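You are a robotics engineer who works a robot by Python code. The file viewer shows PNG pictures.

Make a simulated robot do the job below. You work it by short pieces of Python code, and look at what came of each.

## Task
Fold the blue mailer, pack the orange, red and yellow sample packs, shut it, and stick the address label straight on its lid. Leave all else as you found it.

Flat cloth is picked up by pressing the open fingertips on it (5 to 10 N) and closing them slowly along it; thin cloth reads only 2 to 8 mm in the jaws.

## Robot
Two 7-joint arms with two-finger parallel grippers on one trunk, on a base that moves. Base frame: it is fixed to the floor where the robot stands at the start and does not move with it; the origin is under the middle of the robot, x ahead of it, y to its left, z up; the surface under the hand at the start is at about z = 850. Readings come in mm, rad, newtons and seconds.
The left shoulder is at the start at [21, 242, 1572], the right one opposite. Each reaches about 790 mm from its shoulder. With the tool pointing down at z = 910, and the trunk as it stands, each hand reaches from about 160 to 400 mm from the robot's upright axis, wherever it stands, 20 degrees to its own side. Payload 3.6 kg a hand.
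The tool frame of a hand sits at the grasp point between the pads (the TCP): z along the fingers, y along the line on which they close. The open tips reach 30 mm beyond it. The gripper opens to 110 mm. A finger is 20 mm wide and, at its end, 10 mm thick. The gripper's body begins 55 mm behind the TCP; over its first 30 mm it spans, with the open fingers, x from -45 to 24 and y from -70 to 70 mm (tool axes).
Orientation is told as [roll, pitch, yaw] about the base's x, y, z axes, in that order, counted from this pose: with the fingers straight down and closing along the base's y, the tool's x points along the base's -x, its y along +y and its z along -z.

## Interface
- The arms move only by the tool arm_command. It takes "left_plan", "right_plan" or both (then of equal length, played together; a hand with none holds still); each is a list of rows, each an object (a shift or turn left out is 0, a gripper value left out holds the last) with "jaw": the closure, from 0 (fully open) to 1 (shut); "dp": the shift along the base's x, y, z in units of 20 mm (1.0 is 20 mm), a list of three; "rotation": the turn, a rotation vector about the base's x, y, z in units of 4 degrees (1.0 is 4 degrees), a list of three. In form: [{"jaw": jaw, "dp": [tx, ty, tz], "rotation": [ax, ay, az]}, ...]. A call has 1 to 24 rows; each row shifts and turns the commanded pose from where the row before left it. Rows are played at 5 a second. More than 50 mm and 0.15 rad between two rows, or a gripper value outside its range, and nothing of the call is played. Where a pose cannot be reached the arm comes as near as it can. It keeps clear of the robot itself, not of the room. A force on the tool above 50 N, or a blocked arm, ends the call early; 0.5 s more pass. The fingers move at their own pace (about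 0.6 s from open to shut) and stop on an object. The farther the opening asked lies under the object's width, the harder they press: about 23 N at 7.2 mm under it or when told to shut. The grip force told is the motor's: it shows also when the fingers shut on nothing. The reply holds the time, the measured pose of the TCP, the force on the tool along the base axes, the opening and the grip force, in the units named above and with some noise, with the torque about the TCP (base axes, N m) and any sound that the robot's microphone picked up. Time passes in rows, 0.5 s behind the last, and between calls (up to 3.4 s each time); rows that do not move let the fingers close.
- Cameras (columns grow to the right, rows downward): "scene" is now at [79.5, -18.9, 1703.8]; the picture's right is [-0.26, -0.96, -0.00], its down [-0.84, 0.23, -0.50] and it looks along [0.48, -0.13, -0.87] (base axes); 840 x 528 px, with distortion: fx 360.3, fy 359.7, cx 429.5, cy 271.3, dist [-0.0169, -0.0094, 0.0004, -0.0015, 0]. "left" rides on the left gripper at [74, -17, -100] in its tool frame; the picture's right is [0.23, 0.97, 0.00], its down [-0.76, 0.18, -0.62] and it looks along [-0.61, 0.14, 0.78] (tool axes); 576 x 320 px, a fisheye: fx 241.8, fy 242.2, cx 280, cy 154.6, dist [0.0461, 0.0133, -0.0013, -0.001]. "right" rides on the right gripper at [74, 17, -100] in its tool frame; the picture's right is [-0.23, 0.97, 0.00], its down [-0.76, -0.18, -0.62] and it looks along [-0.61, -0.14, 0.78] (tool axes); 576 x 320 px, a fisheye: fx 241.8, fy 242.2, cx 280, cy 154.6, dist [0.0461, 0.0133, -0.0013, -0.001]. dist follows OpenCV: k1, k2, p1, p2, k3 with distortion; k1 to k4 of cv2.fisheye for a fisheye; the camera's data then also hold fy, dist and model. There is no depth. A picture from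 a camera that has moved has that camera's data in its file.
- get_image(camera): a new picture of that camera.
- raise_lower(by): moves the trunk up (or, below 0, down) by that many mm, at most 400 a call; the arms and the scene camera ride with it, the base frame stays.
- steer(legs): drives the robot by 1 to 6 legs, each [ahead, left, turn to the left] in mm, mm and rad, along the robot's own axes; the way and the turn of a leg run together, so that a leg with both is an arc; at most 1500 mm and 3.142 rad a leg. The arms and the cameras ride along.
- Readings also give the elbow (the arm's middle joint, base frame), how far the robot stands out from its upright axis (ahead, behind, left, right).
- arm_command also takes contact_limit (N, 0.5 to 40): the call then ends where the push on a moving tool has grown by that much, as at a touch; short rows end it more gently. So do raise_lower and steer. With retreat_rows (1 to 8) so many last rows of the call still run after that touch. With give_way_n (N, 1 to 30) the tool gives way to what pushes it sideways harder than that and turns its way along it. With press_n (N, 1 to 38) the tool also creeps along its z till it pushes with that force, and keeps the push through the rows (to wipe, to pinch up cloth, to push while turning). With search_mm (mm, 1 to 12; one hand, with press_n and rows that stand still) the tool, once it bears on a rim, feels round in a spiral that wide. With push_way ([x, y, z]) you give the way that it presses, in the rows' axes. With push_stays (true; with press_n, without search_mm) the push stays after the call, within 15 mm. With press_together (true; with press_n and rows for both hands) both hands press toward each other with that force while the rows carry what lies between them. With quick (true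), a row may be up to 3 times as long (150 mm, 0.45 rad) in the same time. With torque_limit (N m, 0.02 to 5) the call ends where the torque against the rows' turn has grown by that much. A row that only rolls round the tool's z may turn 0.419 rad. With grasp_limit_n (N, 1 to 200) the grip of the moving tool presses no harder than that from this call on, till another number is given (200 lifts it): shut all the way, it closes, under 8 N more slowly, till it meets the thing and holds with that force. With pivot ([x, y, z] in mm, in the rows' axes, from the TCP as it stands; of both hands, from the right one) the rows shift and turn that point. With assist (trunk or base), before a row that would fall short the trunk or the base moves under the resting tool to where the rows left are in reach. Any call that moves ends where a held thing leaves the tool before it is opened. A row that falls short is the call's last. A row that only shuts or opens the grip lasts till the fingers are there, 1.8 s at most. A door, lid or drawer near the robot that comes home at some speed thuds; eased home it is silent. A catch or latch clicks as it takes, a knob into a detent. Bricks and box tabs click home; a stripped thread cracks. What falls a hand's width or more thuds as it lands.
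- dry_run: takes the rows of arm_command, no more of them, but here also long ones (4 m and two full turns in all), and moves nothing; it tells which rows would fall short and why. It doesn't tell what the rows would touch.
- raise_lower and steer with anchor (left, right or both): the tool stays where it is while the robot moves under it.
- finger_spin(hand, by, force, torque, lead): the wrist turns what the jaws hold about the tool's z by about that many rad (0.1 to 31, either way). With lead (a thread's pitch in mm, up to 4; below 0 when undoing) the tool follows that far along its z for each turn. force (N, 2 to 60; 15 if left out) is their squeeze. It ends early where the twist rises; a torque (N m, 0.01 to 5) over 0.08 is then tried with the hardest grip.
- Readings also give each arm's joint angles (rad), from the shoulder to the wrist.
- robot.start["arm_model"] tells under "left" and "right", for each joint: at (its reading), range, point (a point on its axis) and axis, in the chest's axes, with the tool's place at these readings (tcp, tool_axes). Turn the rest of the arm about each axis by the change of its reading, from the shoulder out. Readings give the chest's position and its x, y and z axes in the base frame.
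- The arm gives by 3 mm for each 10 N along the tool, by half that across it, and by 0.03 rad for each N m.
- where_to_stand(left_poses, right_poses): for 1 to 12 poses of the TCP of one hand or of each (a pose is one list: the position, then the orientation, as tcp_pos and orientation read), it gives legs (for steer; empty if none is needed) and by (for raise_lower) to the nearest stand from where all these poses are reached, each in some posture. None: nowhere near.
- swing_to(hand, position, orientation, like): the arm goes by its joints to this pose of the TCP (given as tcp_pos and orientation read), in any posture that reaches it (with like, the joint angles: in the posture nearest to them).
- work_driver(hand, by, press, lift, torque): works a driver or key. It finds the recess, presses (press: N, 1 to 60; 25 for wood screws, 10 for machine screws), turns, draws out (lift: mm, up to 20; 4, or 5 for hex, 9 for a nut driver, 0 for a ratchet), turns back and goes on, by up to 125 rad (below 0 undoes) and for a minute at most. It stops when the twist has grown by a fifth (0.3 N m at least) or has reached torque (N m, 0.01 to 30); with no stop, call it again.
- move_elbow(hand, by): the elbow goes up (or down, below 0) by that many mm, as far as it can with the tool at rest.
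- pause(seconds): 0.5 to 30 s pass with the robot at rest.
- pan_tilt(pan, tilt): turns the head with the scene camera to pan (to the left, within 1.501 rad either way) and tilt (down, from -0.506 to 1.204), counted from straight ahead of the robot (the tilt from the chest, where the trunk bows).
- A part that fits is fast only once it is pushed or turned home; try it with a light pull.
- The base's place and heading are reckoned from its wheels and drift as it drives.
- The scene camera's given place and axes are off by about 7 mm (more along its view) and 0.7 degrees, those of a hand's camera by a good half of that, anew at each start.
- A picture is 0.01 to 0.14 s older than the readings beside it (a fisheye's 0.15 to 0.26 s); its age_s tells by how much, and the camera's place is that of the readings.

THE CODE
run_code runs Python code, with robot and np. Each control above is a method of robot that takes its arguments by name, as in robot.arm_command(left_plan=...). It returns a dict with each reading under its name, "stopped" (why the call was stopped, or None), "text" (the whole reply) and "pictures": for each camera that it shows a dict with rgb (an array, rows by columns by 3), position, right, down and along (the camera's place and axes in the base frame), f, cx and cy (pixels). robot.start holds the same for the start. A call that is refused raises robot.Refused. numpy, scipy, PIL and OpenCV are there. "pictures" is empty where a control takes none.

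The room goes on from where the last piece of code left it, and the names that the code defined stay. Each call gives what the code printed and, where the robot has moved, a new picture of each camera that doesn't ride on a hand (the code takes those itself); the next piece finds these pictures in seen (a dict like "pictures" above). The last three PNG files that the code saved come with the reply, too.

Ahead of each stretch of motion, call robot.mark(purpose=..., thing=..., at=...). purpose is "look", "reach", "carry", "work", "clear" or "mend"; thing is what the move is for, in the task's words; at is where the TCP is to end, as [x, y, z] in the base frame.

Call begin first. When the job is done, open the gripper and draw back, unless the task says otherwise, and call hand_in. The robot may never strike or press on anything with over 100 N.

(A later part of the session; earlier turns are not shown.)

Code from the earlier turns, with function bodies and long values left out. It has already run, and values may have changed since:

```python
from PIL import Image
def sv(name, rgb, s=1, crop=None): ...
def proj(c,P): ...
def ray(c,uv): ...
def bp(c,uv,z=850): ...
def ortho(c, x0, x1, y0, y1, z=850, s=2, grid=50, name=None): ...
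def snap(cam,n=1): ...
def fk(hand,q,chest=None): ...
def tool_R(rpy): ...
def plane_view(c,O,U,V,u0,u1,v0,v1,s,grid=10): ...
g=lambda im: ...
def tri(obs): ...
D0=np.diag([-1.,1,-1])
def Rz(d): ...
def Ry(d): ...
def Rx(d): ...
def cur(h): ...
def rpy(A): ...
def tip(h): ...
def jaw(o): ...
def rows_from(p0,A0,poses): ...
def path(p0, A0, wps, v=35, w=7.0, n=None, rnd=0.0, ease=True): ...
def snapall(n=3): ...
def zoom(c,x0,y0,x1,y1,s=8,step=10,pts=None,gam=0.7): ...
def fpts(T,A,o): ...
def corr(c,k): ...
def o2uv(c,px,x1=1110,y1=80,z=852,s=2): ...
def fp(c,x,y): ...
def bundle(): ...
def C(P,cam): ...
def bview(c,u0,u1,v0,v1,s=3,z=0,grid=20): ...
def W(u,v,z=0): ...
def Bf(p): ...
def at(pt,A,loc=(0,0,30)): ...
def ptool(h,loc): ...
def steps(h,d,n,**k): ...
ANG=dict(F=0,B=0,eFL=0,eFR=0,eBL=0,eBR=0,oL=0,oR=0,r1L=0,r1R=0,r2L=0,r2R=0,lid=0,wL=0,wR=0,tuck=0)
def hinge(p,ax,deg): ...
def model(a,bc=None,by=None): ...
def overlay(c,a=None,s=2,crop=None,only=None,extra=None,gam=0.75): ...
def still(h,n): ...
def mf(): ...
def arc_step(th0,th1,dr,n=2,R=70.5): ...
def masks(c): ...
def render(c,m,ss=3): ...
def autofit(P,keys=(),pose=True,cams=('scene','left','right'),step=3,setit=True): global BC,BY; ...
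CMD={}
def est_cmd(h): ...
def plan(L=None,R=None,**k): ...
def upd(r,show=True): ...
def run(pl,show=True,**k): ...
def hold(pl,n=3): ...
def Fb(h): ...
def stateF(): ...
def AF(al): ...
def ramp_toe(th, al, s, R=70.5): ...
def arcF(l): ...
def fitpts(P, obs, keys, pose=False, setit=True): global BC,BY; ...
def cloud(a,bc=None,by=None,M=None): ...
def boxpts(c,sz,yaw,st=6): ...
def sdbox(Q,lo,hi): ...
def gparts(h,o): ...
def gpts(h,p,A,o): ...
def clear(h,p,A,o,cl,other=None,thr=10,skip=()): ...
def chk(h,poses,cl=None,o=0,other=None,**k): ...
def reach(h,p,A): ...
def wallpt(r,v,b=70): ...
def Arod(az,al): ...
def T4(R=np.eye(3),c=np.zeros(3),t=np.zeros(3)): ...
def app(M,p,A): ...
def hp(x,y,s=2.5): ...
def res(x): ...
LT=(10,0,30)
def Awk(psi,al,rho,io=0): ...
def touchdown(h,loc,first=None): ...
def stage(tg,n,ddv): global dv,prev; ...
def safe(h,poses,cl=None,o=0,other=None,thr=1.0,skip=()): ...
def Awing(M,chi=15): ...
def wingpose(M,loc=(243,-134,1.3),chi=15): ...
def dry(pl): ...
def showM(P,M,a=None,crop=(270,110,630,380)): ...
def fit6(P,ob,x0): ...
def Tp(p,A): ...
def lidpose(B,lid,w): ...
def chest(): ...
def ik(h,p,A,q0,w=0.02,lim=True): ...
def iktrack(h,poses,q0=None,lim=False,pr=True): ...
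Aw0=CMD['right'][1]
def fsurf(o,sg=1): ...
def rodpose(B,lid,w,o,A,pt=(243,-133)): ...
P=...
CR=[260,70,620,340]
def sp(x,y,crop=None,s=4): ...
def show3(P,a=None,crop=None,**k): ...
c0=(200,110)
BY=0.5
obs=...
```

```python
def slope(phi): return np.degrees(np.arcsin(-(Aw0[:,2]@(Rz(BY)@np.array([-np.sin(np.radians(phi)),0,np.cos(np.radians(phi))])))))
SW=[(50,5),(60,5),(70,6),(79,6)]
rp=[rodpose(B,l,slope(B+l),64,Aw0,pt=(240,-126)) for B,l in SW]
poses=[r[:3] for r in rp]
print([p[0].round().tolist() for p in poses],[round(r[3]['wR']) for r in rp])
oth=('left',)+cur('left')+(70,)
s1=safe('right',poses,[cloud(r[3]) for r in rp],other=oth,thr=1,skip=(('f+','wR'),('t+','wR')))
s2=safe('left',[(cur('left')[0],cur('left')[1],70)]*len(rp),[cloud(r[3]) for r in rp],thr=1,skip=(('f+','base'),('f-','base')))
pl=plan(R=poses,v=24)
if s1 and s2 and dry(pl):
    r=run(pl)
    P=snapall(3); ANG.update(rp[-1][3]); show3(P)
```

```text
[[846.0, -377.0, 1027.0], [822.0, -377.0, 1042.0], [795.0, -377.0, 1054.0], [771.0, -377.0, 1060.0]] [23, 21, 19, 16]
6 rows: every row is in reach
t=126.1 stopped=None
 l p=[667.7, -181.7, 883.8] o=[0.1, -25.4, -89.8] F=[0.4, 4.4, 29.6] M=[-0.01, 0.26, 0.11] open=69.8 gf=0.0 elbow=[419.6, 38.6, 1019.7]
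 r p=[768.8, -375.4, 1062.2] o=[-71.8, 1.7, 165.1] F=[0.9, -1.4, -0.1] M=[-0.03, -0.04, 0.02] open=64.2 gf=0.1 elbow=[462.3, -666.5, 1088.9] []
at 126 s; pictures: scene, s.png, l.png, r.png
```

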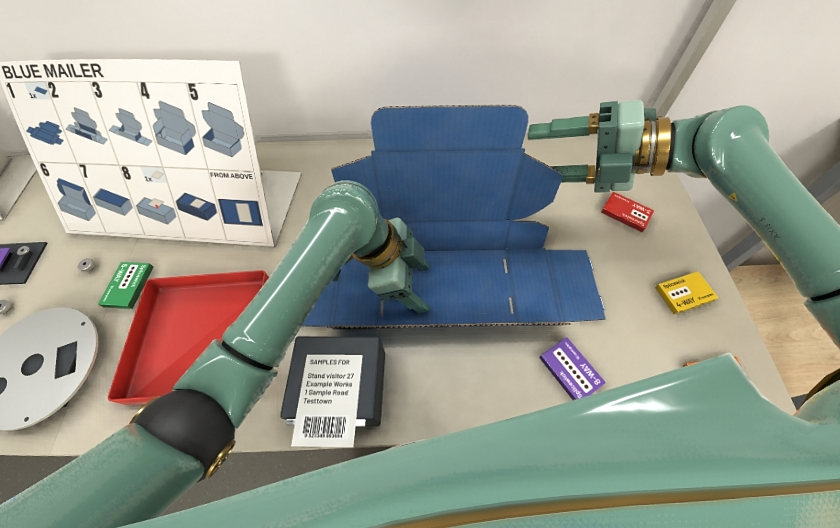

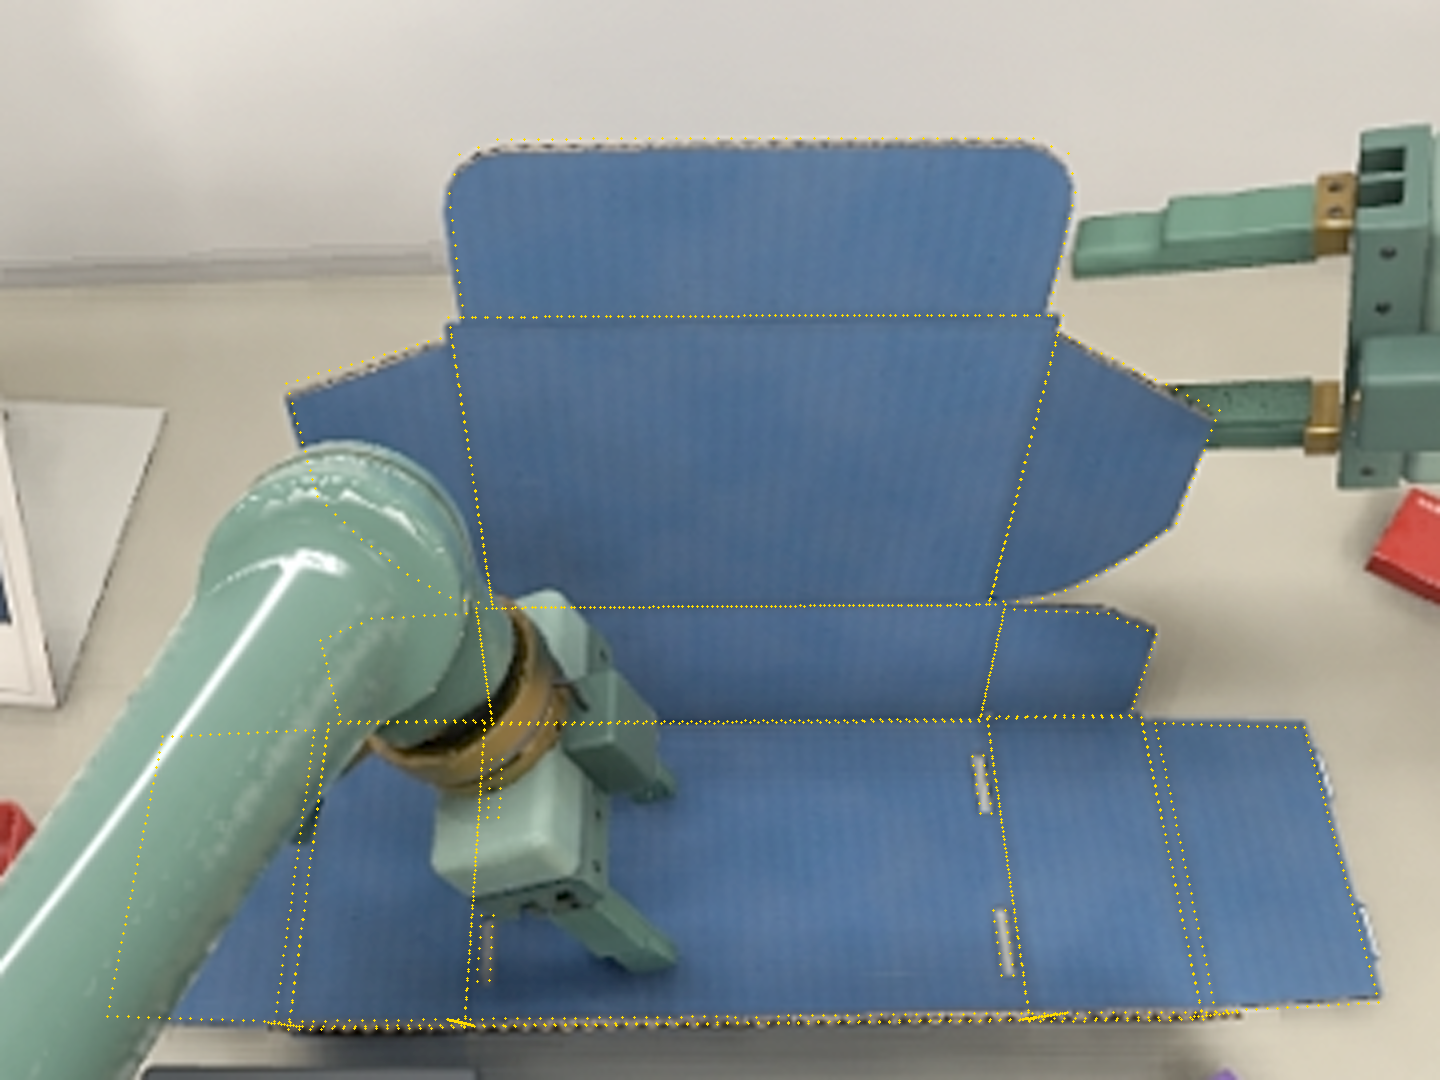

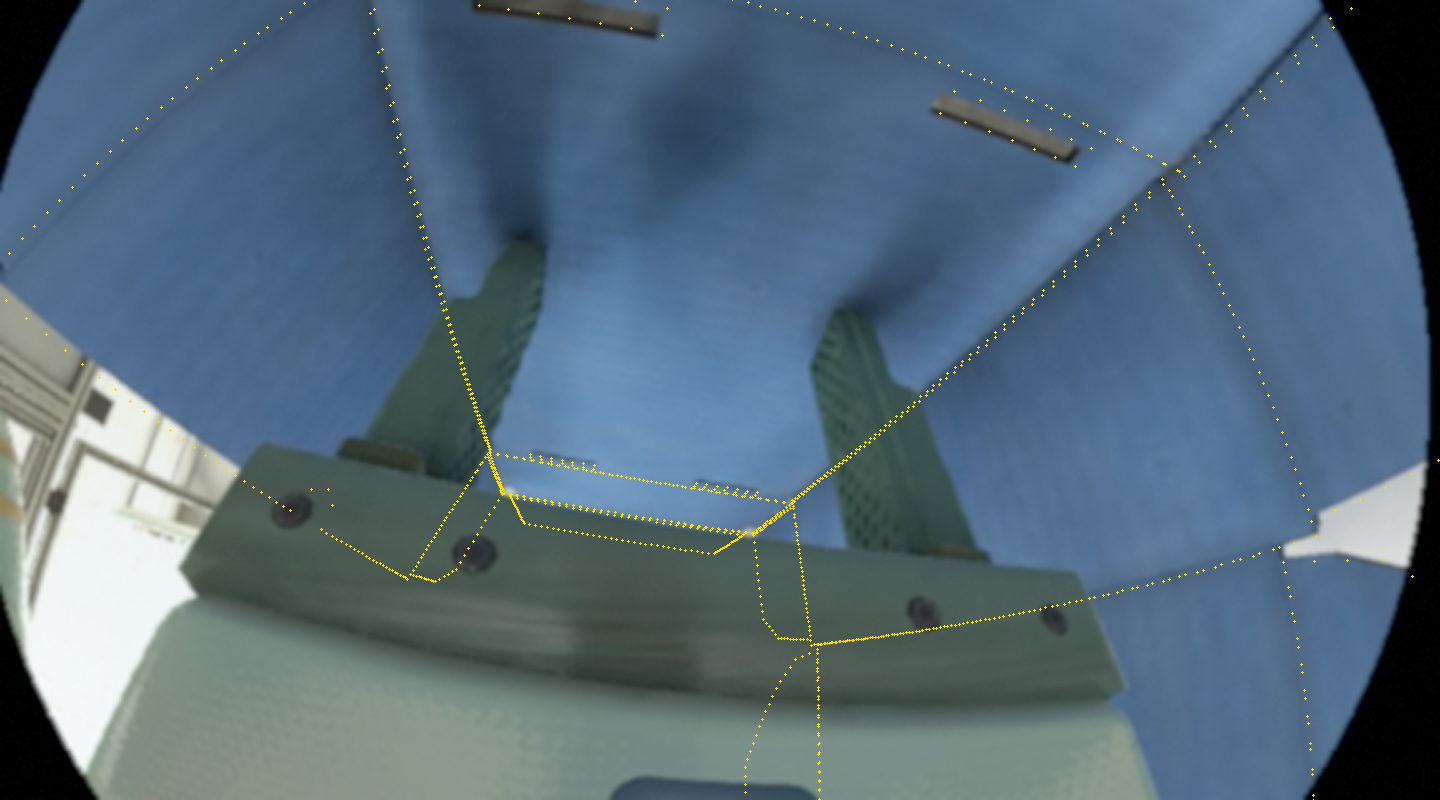

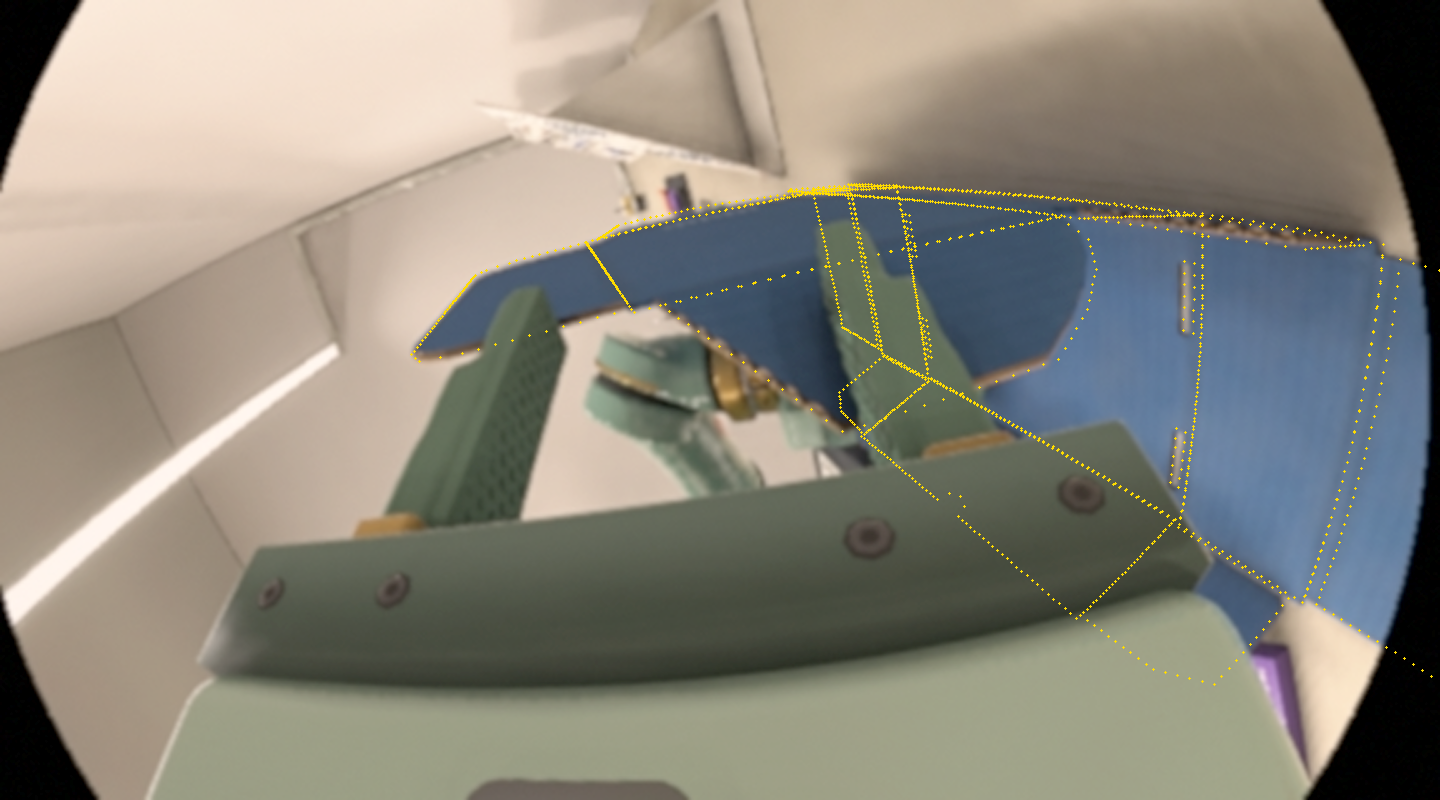

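```python
rpb=[rodpose(B,l,slope(B+l),64,Aw0,pt=(240,-126)) for B,l in [(70,4),(60,3),(50,2),(41,1),(34,0)]]
posesb=[r[:3] for r in rpb]
AL2=Rz(BY)@Rx(-16)@Rz(-90)@D0
H2=at(W(-22,207,2.7),AL2,LT)
pL,AL_=cur('left')
wl=[(pL+[0,8,14],AL_,None),(H2+[0,-20,24],AL2,60),(H2+[0,0,3],AL2,60)]
ps=path(*CMD['left'],wl,v=35,rnd=10)
a=rpb[-1][3]
print(safe('left',ps,cloud(a),o=70,other=('right',)+posesb[-1],thr=1.5))
print([np.round(Bf(p+A@LT),0).tolist() for p,A,o in ps])
# stage 2 check
SW2=[(44,2),(54,3),(64,4),(74,5),(84,6),(94,6),(104,6),(113,7),(121,8),(128,10),(134,12),(139,14)]
rp2=[rodpose(B,l,max(slope(B+l),10),64,Aw0,pt=(240,-126)) for B,l in SW2]
poses2=[r[:3] for r in rp2]
print([p[0].round().tolist() for p in poses2])
print(safe('right',poses2,[cloud(r[3]) for r in rp2],other=('left',H2,AL2,60),thr=1,skip=(('f+','wR'),('t+','wR'))))
chk('left',[(H2,AL2,60)]*len(rp2),[cloud(r[3]) for r in rp2],thr=8,skip=(('f+','iL'),('f-','iL')))
```

```text
True
[[-5.0, 53.0, 11.0], [-9.0, 86.0, 19.0], [-14.0, 123.0, 21.0], [-19.0, 160.0, 24.0], [-22.0, 193.0, 20.0], [-22.0, 207.0, 6.0]]
[[862.0, -376.0, 1012.0], [839.0, -377.0, 1032.0], [814.0, -377.0, 1047.0], [786.0, -377.0, 1057.0], [757.0, -377.0, 1062.0], [730.0, -377.0, 1063.0], [702.0, -377.0, 1058.0], [675.0, -377.0, 1049.0], [653.0, -377.0, 1037.0], [634.0, -377.0, 1022.0], [619.0, -377.0, 1007.0], [607.0, -377.0, 993.0]]
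True
  left 0 ['f+/oL 7', 'f-/oL 7', 'f+/rL 5', 'f-/rL 5', 'f+/table 3', 'f-/table 3']
  left 1 ['f+/oL 7', 'f-/oL 7', 'f+/rL 5', 'f-/rL 5', 'f+/table 3', 'f-/table 3']
  left 2 ['f+/oL 7', 'f-/oL 7', 'f+/rL 5', 'f-/rL 5', 'f+/table 3', 'f-/table 3']
  left 3 ['f+/oL 7', 'f-/oL 7', 'f+/rL 5', 'f-/rL 5', 'f+/table 3', 'f-/table 3']
  left 4 ['f+/oL 7', 'f-/oL 7', 'f+/rL 5', 'f-/rL 5', 'f+/table 3', 'f-/table 3']
  left 5 ['f+/oL 7', 'f-/oL 7', 'f+/rL 5', 'f-/rL 5', 'f+/table 3', 'f-/table 3']
  left 6 ['f+/oL 7', 'f-/oL 7', 'f+/rL 5', 'f-/rL 5', 'f+/table 3', 'f-/table 3']
  left 7 ['f+/oL 7', 'f-/oL 7', 'f+/rL 5', 'f-/rL 5', 'f+/table 3', 'f-/table 3']
  left 8 ['f+/oL 7', 'f-/oL 7', 'f+/rL 5', 'f-/rL 5', 'f+/table 3', 'f-/table 3']
  left 9 ['f+/oL 7', 'f-/oL 7', 'f+/rL 5', 'f-/rL 5', 'f+/table 3', 'f-/table 3']
  left 10 ['f+/oL 7', 'f-/oL 7', 'f+/rL 5', 'f-/rL 5', 'f+/table 3', 'f-/table 3']
  left 11 ['f+/oL 7', 'f-/oL 7', 'f+/rL 5', 'f-/rL 5', 'f+/table 3', 'f-/table 3']
at 126 s; pictures: none, as the robot has not moved
```

```python
robot.mark(purpose="work",thing="blue mailer back wall",at=posesb[-1][0].round().tolist())
pl=plan(R=posesb,v=35)
if dry(pl):
    r=run(pl); ANG.update(rpb[-1][3])
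    if not r['bad']:
        robot.mark(purpose="reach",thing="blue mailer left flap",at=H2.round().tolist())
        est_cmd('left'); pL,AL_=cur('left')
        wl=[(pL+[0,8,24],AL_,None),(H2+[0,-20,26],AL2,60),(H2+[0,0,3],AL2,60)]
        pl=plan(L=wl,v=32,rnd=8)
        if dry(pl):
            r=run(pl); print(Bf(ptool('left',LT)))
P=snapall(3); show3(P)
```

```text
5 rows: every row is in reach
t=128.0 stopped=None
 l p=[667.7, -181.7, 883.8] o=[0.1, -25.4, -89.8] F=[-0.5, 3.5, 29.3] M=[0.02, 0.29, 0.12] open=69.8 gf=0.1 elbow=[419.6, 38.6, 1019.7]
 r p=[881.6, -377.4, 986.6] o=[-71.7, 1.8, 165.6] F=[0.3, -0.4, -0.8] M=[0.01, 0.01, -0.02] open=64.3 gf=0.4 elbow=[550.5, -581.1, 1067.9] []
7 rows: every row is in reach
t=129.8 stopped=None
 l p=[647.6, -25.7, 884.3] o=[-0.6, -15.5, -89.4] F=[-0.4, -0.4, 0.6] M=[0.01, -0.04, -0.03] open=59.8 gf=0.1 elbow=[385.4, 133.8, 1022.3]
 r p=[885.3, -376.2, 985.7] o=[-71.6, 1.7, 165.6] F=[0.6, -0.8, -0.5] M=[-0.03, 0.01, 0.0] open=64.3 gf=0.2 elbow=[553.4, -581.6, 1065.6] []
[-24.06422655 208.78562396   2.41968751]
at 130 s; pictures: scene, s.png, l.png, r.png
```

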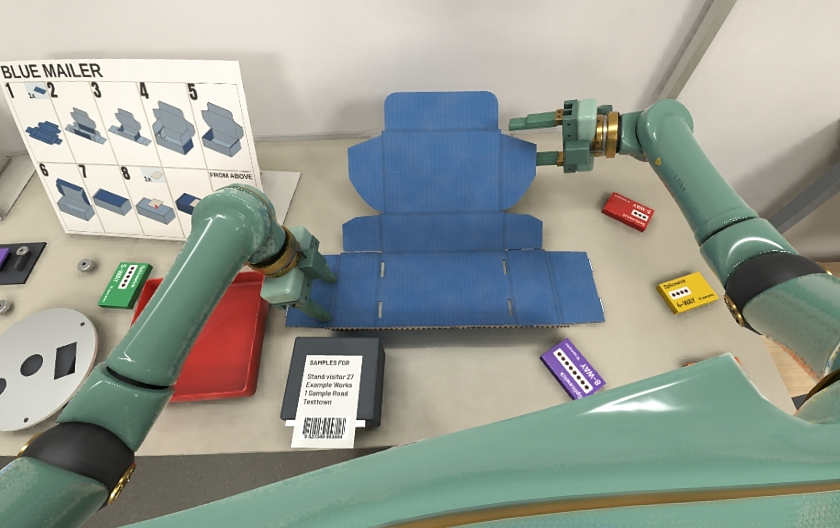

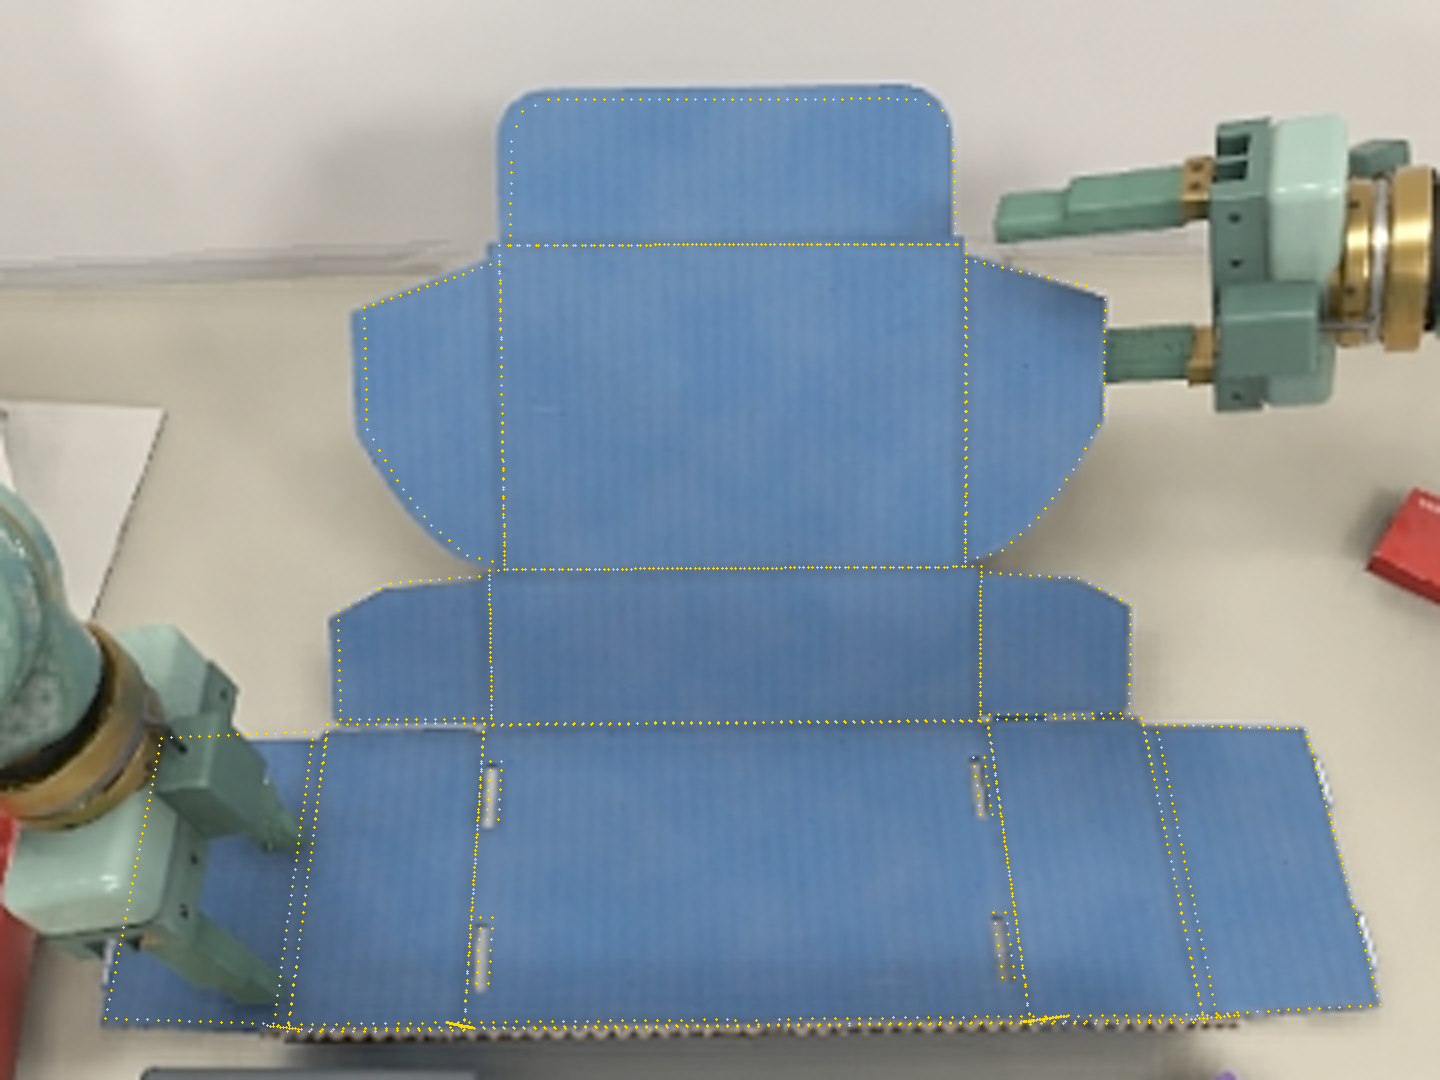

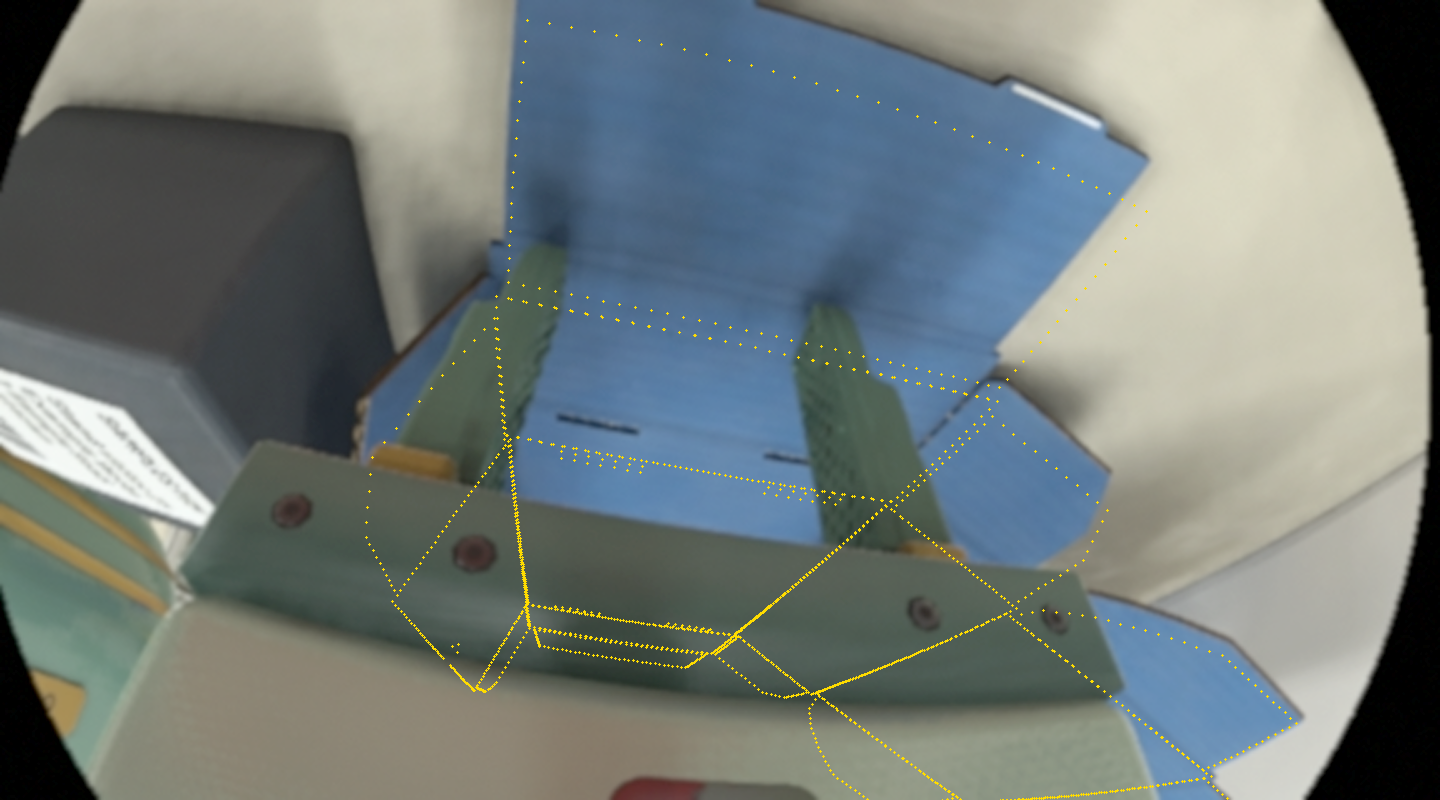

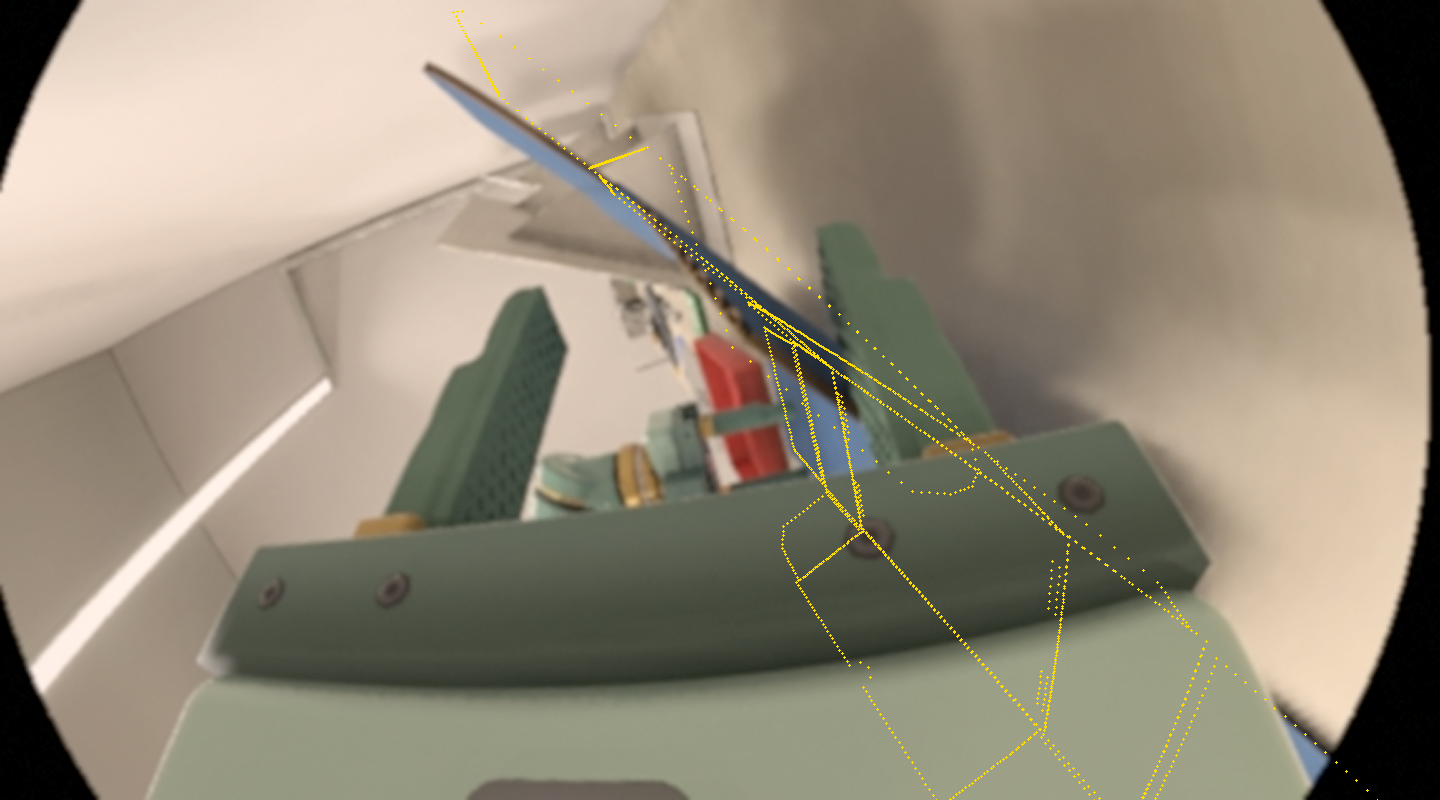

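```python
P=snapall(3); show3(P); print(P['left']['position'])
```

```text
[629.1  72.2 962.5]
at 130 s; pictures: s.png, l.png, r.png
```

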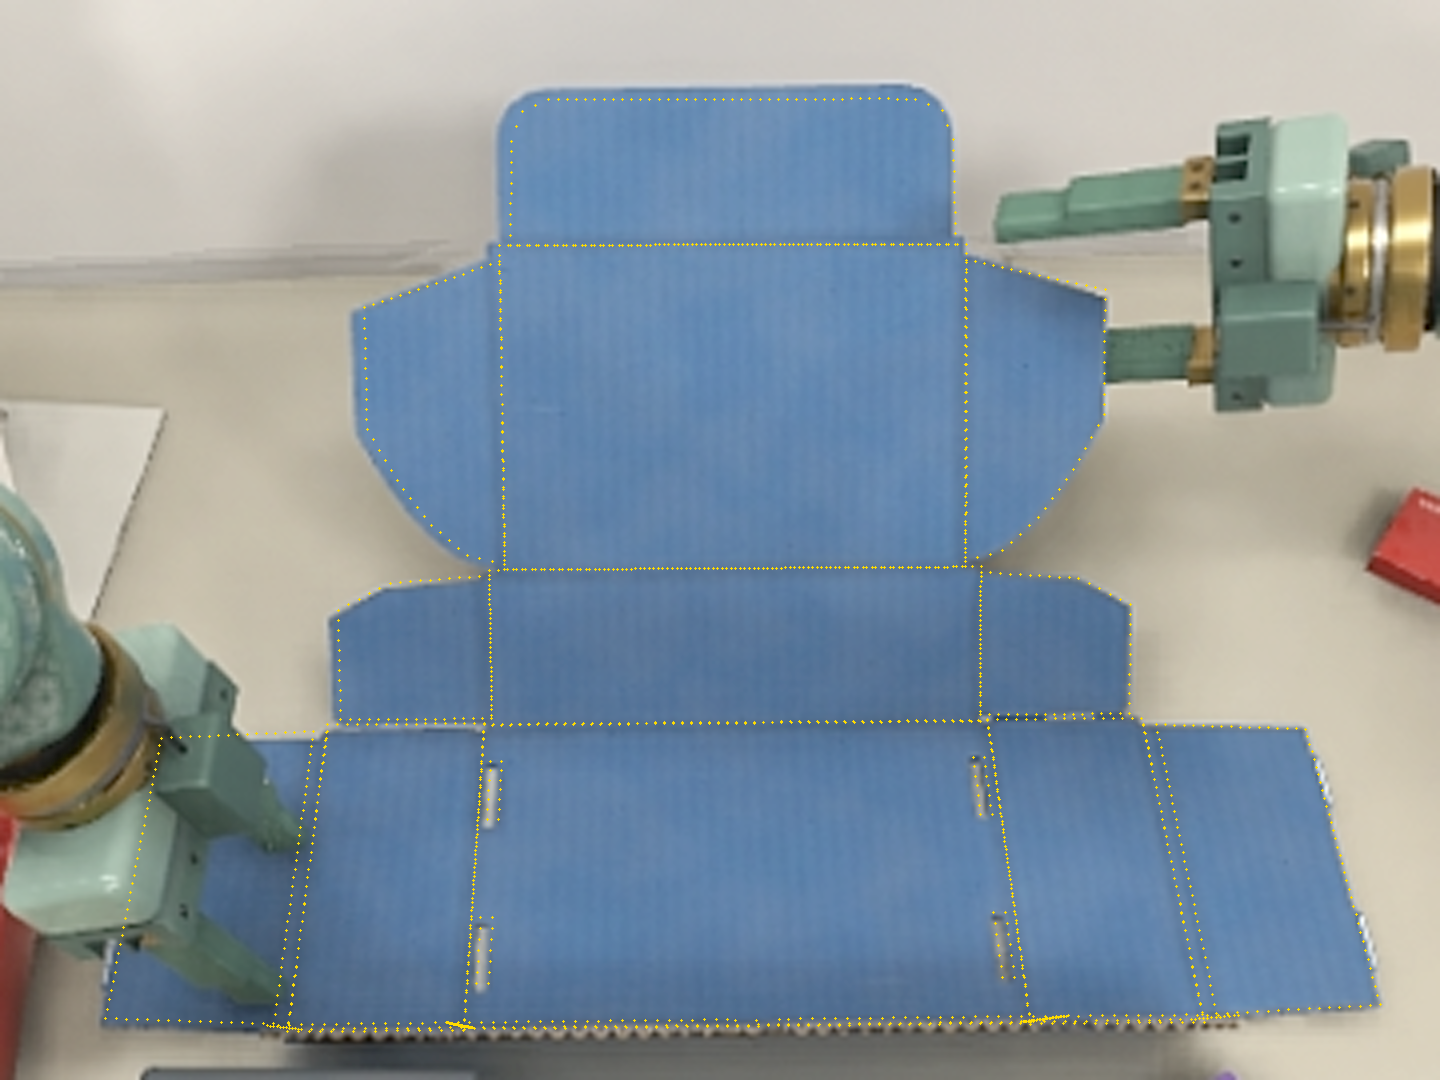

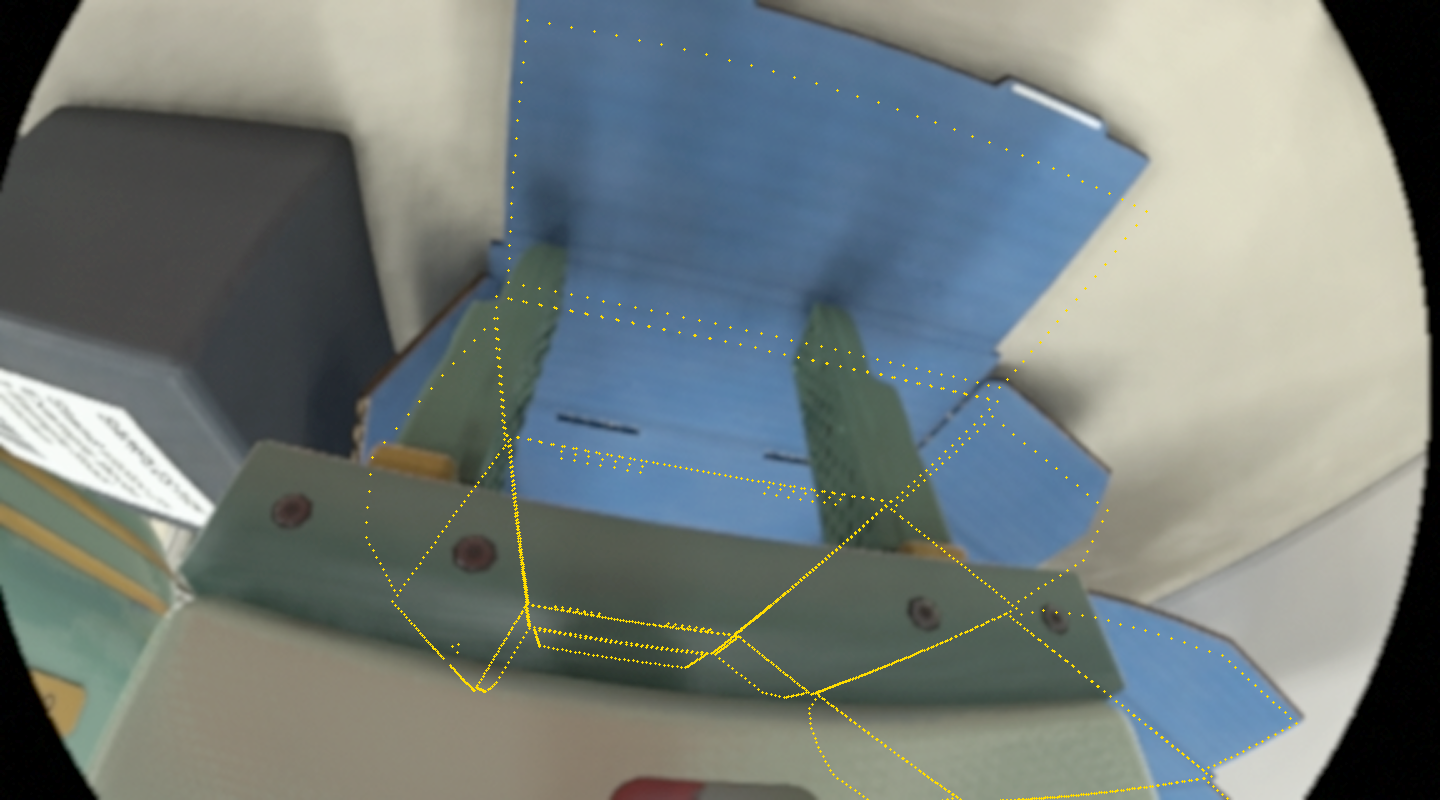

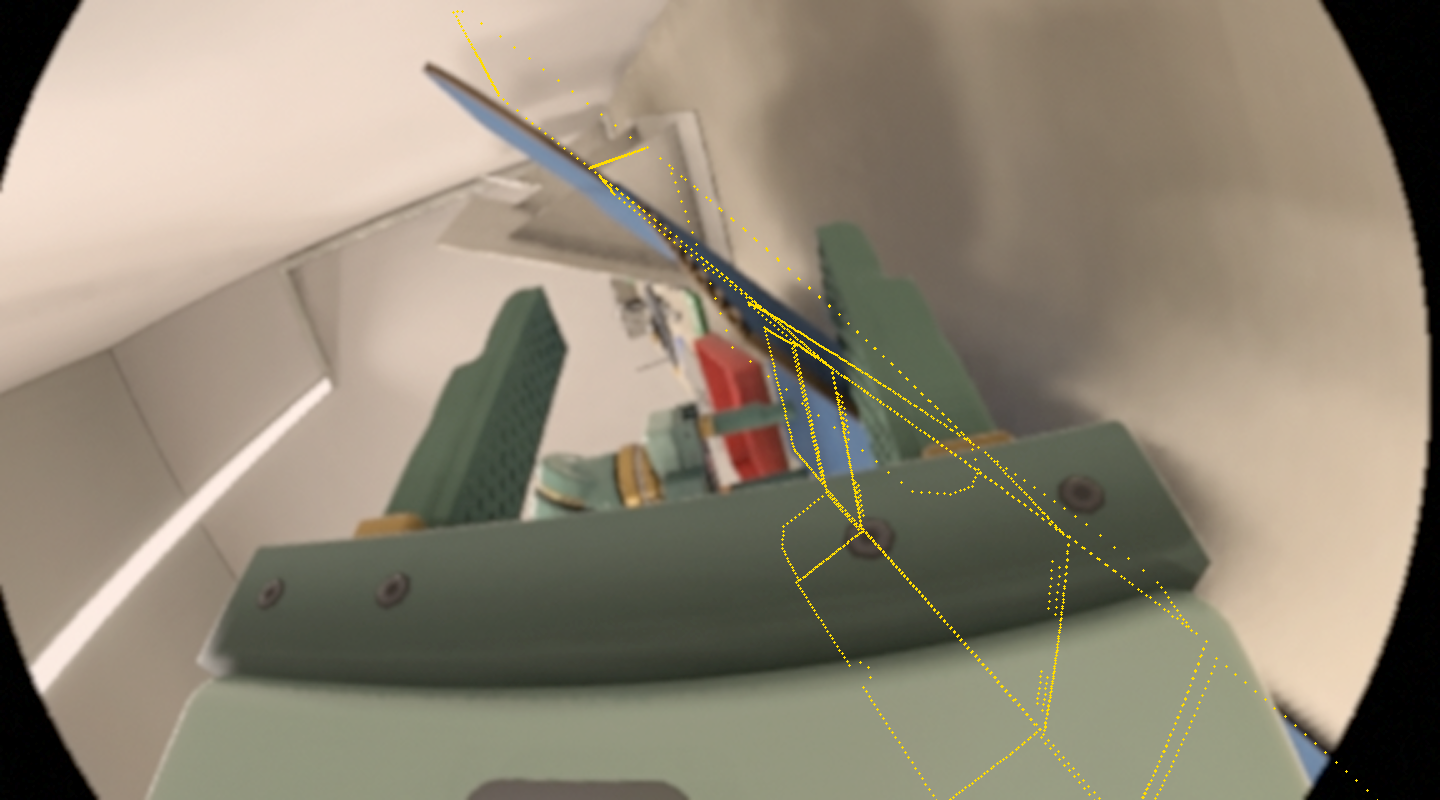

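```python
robot.mark(purpose="work",thing="blue mailer left flap",at=(H2-[0,0,1]).round().tolist())
r=run({'left_plan':[{} for i in range(4)]},press_n=28,push_way=[0,0,-1],push_stays=True)
print(Bf(ptool('left',LT)))
P=snapall(3); ANG.update(B=36,lid=0,wR=12); autofit(P,(),pose=True,cams=('scene','left')); show3(P)
```

```text
t=130.7 stopped=None
 l p=[646.7, -25.6, 883.4] o=[0.0, -15.7, -89.5] F=[-2.43, 0.86, 19.03] M=[0.09, 0.03, -0.03] open=59.8 gf=0.0 elbow=[381.0, 138.4, 1024.2]
 r p=[881.6, -377.6, 986.6] o=[-71.8, 1.8, 165.6] F=[0.38, -0.4, -0.35] M=[0.0, -0.02, -0.02] open=64.3 gf=0.3 elbow=[550.4, -580.2, 1069.2] []
[-24.63172399 208.79819651   1.51326834]
fit [ 669.8 -230.8  850.3] 0.84 {} 2283
at 131 s; pictures: scene, s.png, l.png, r.png
```

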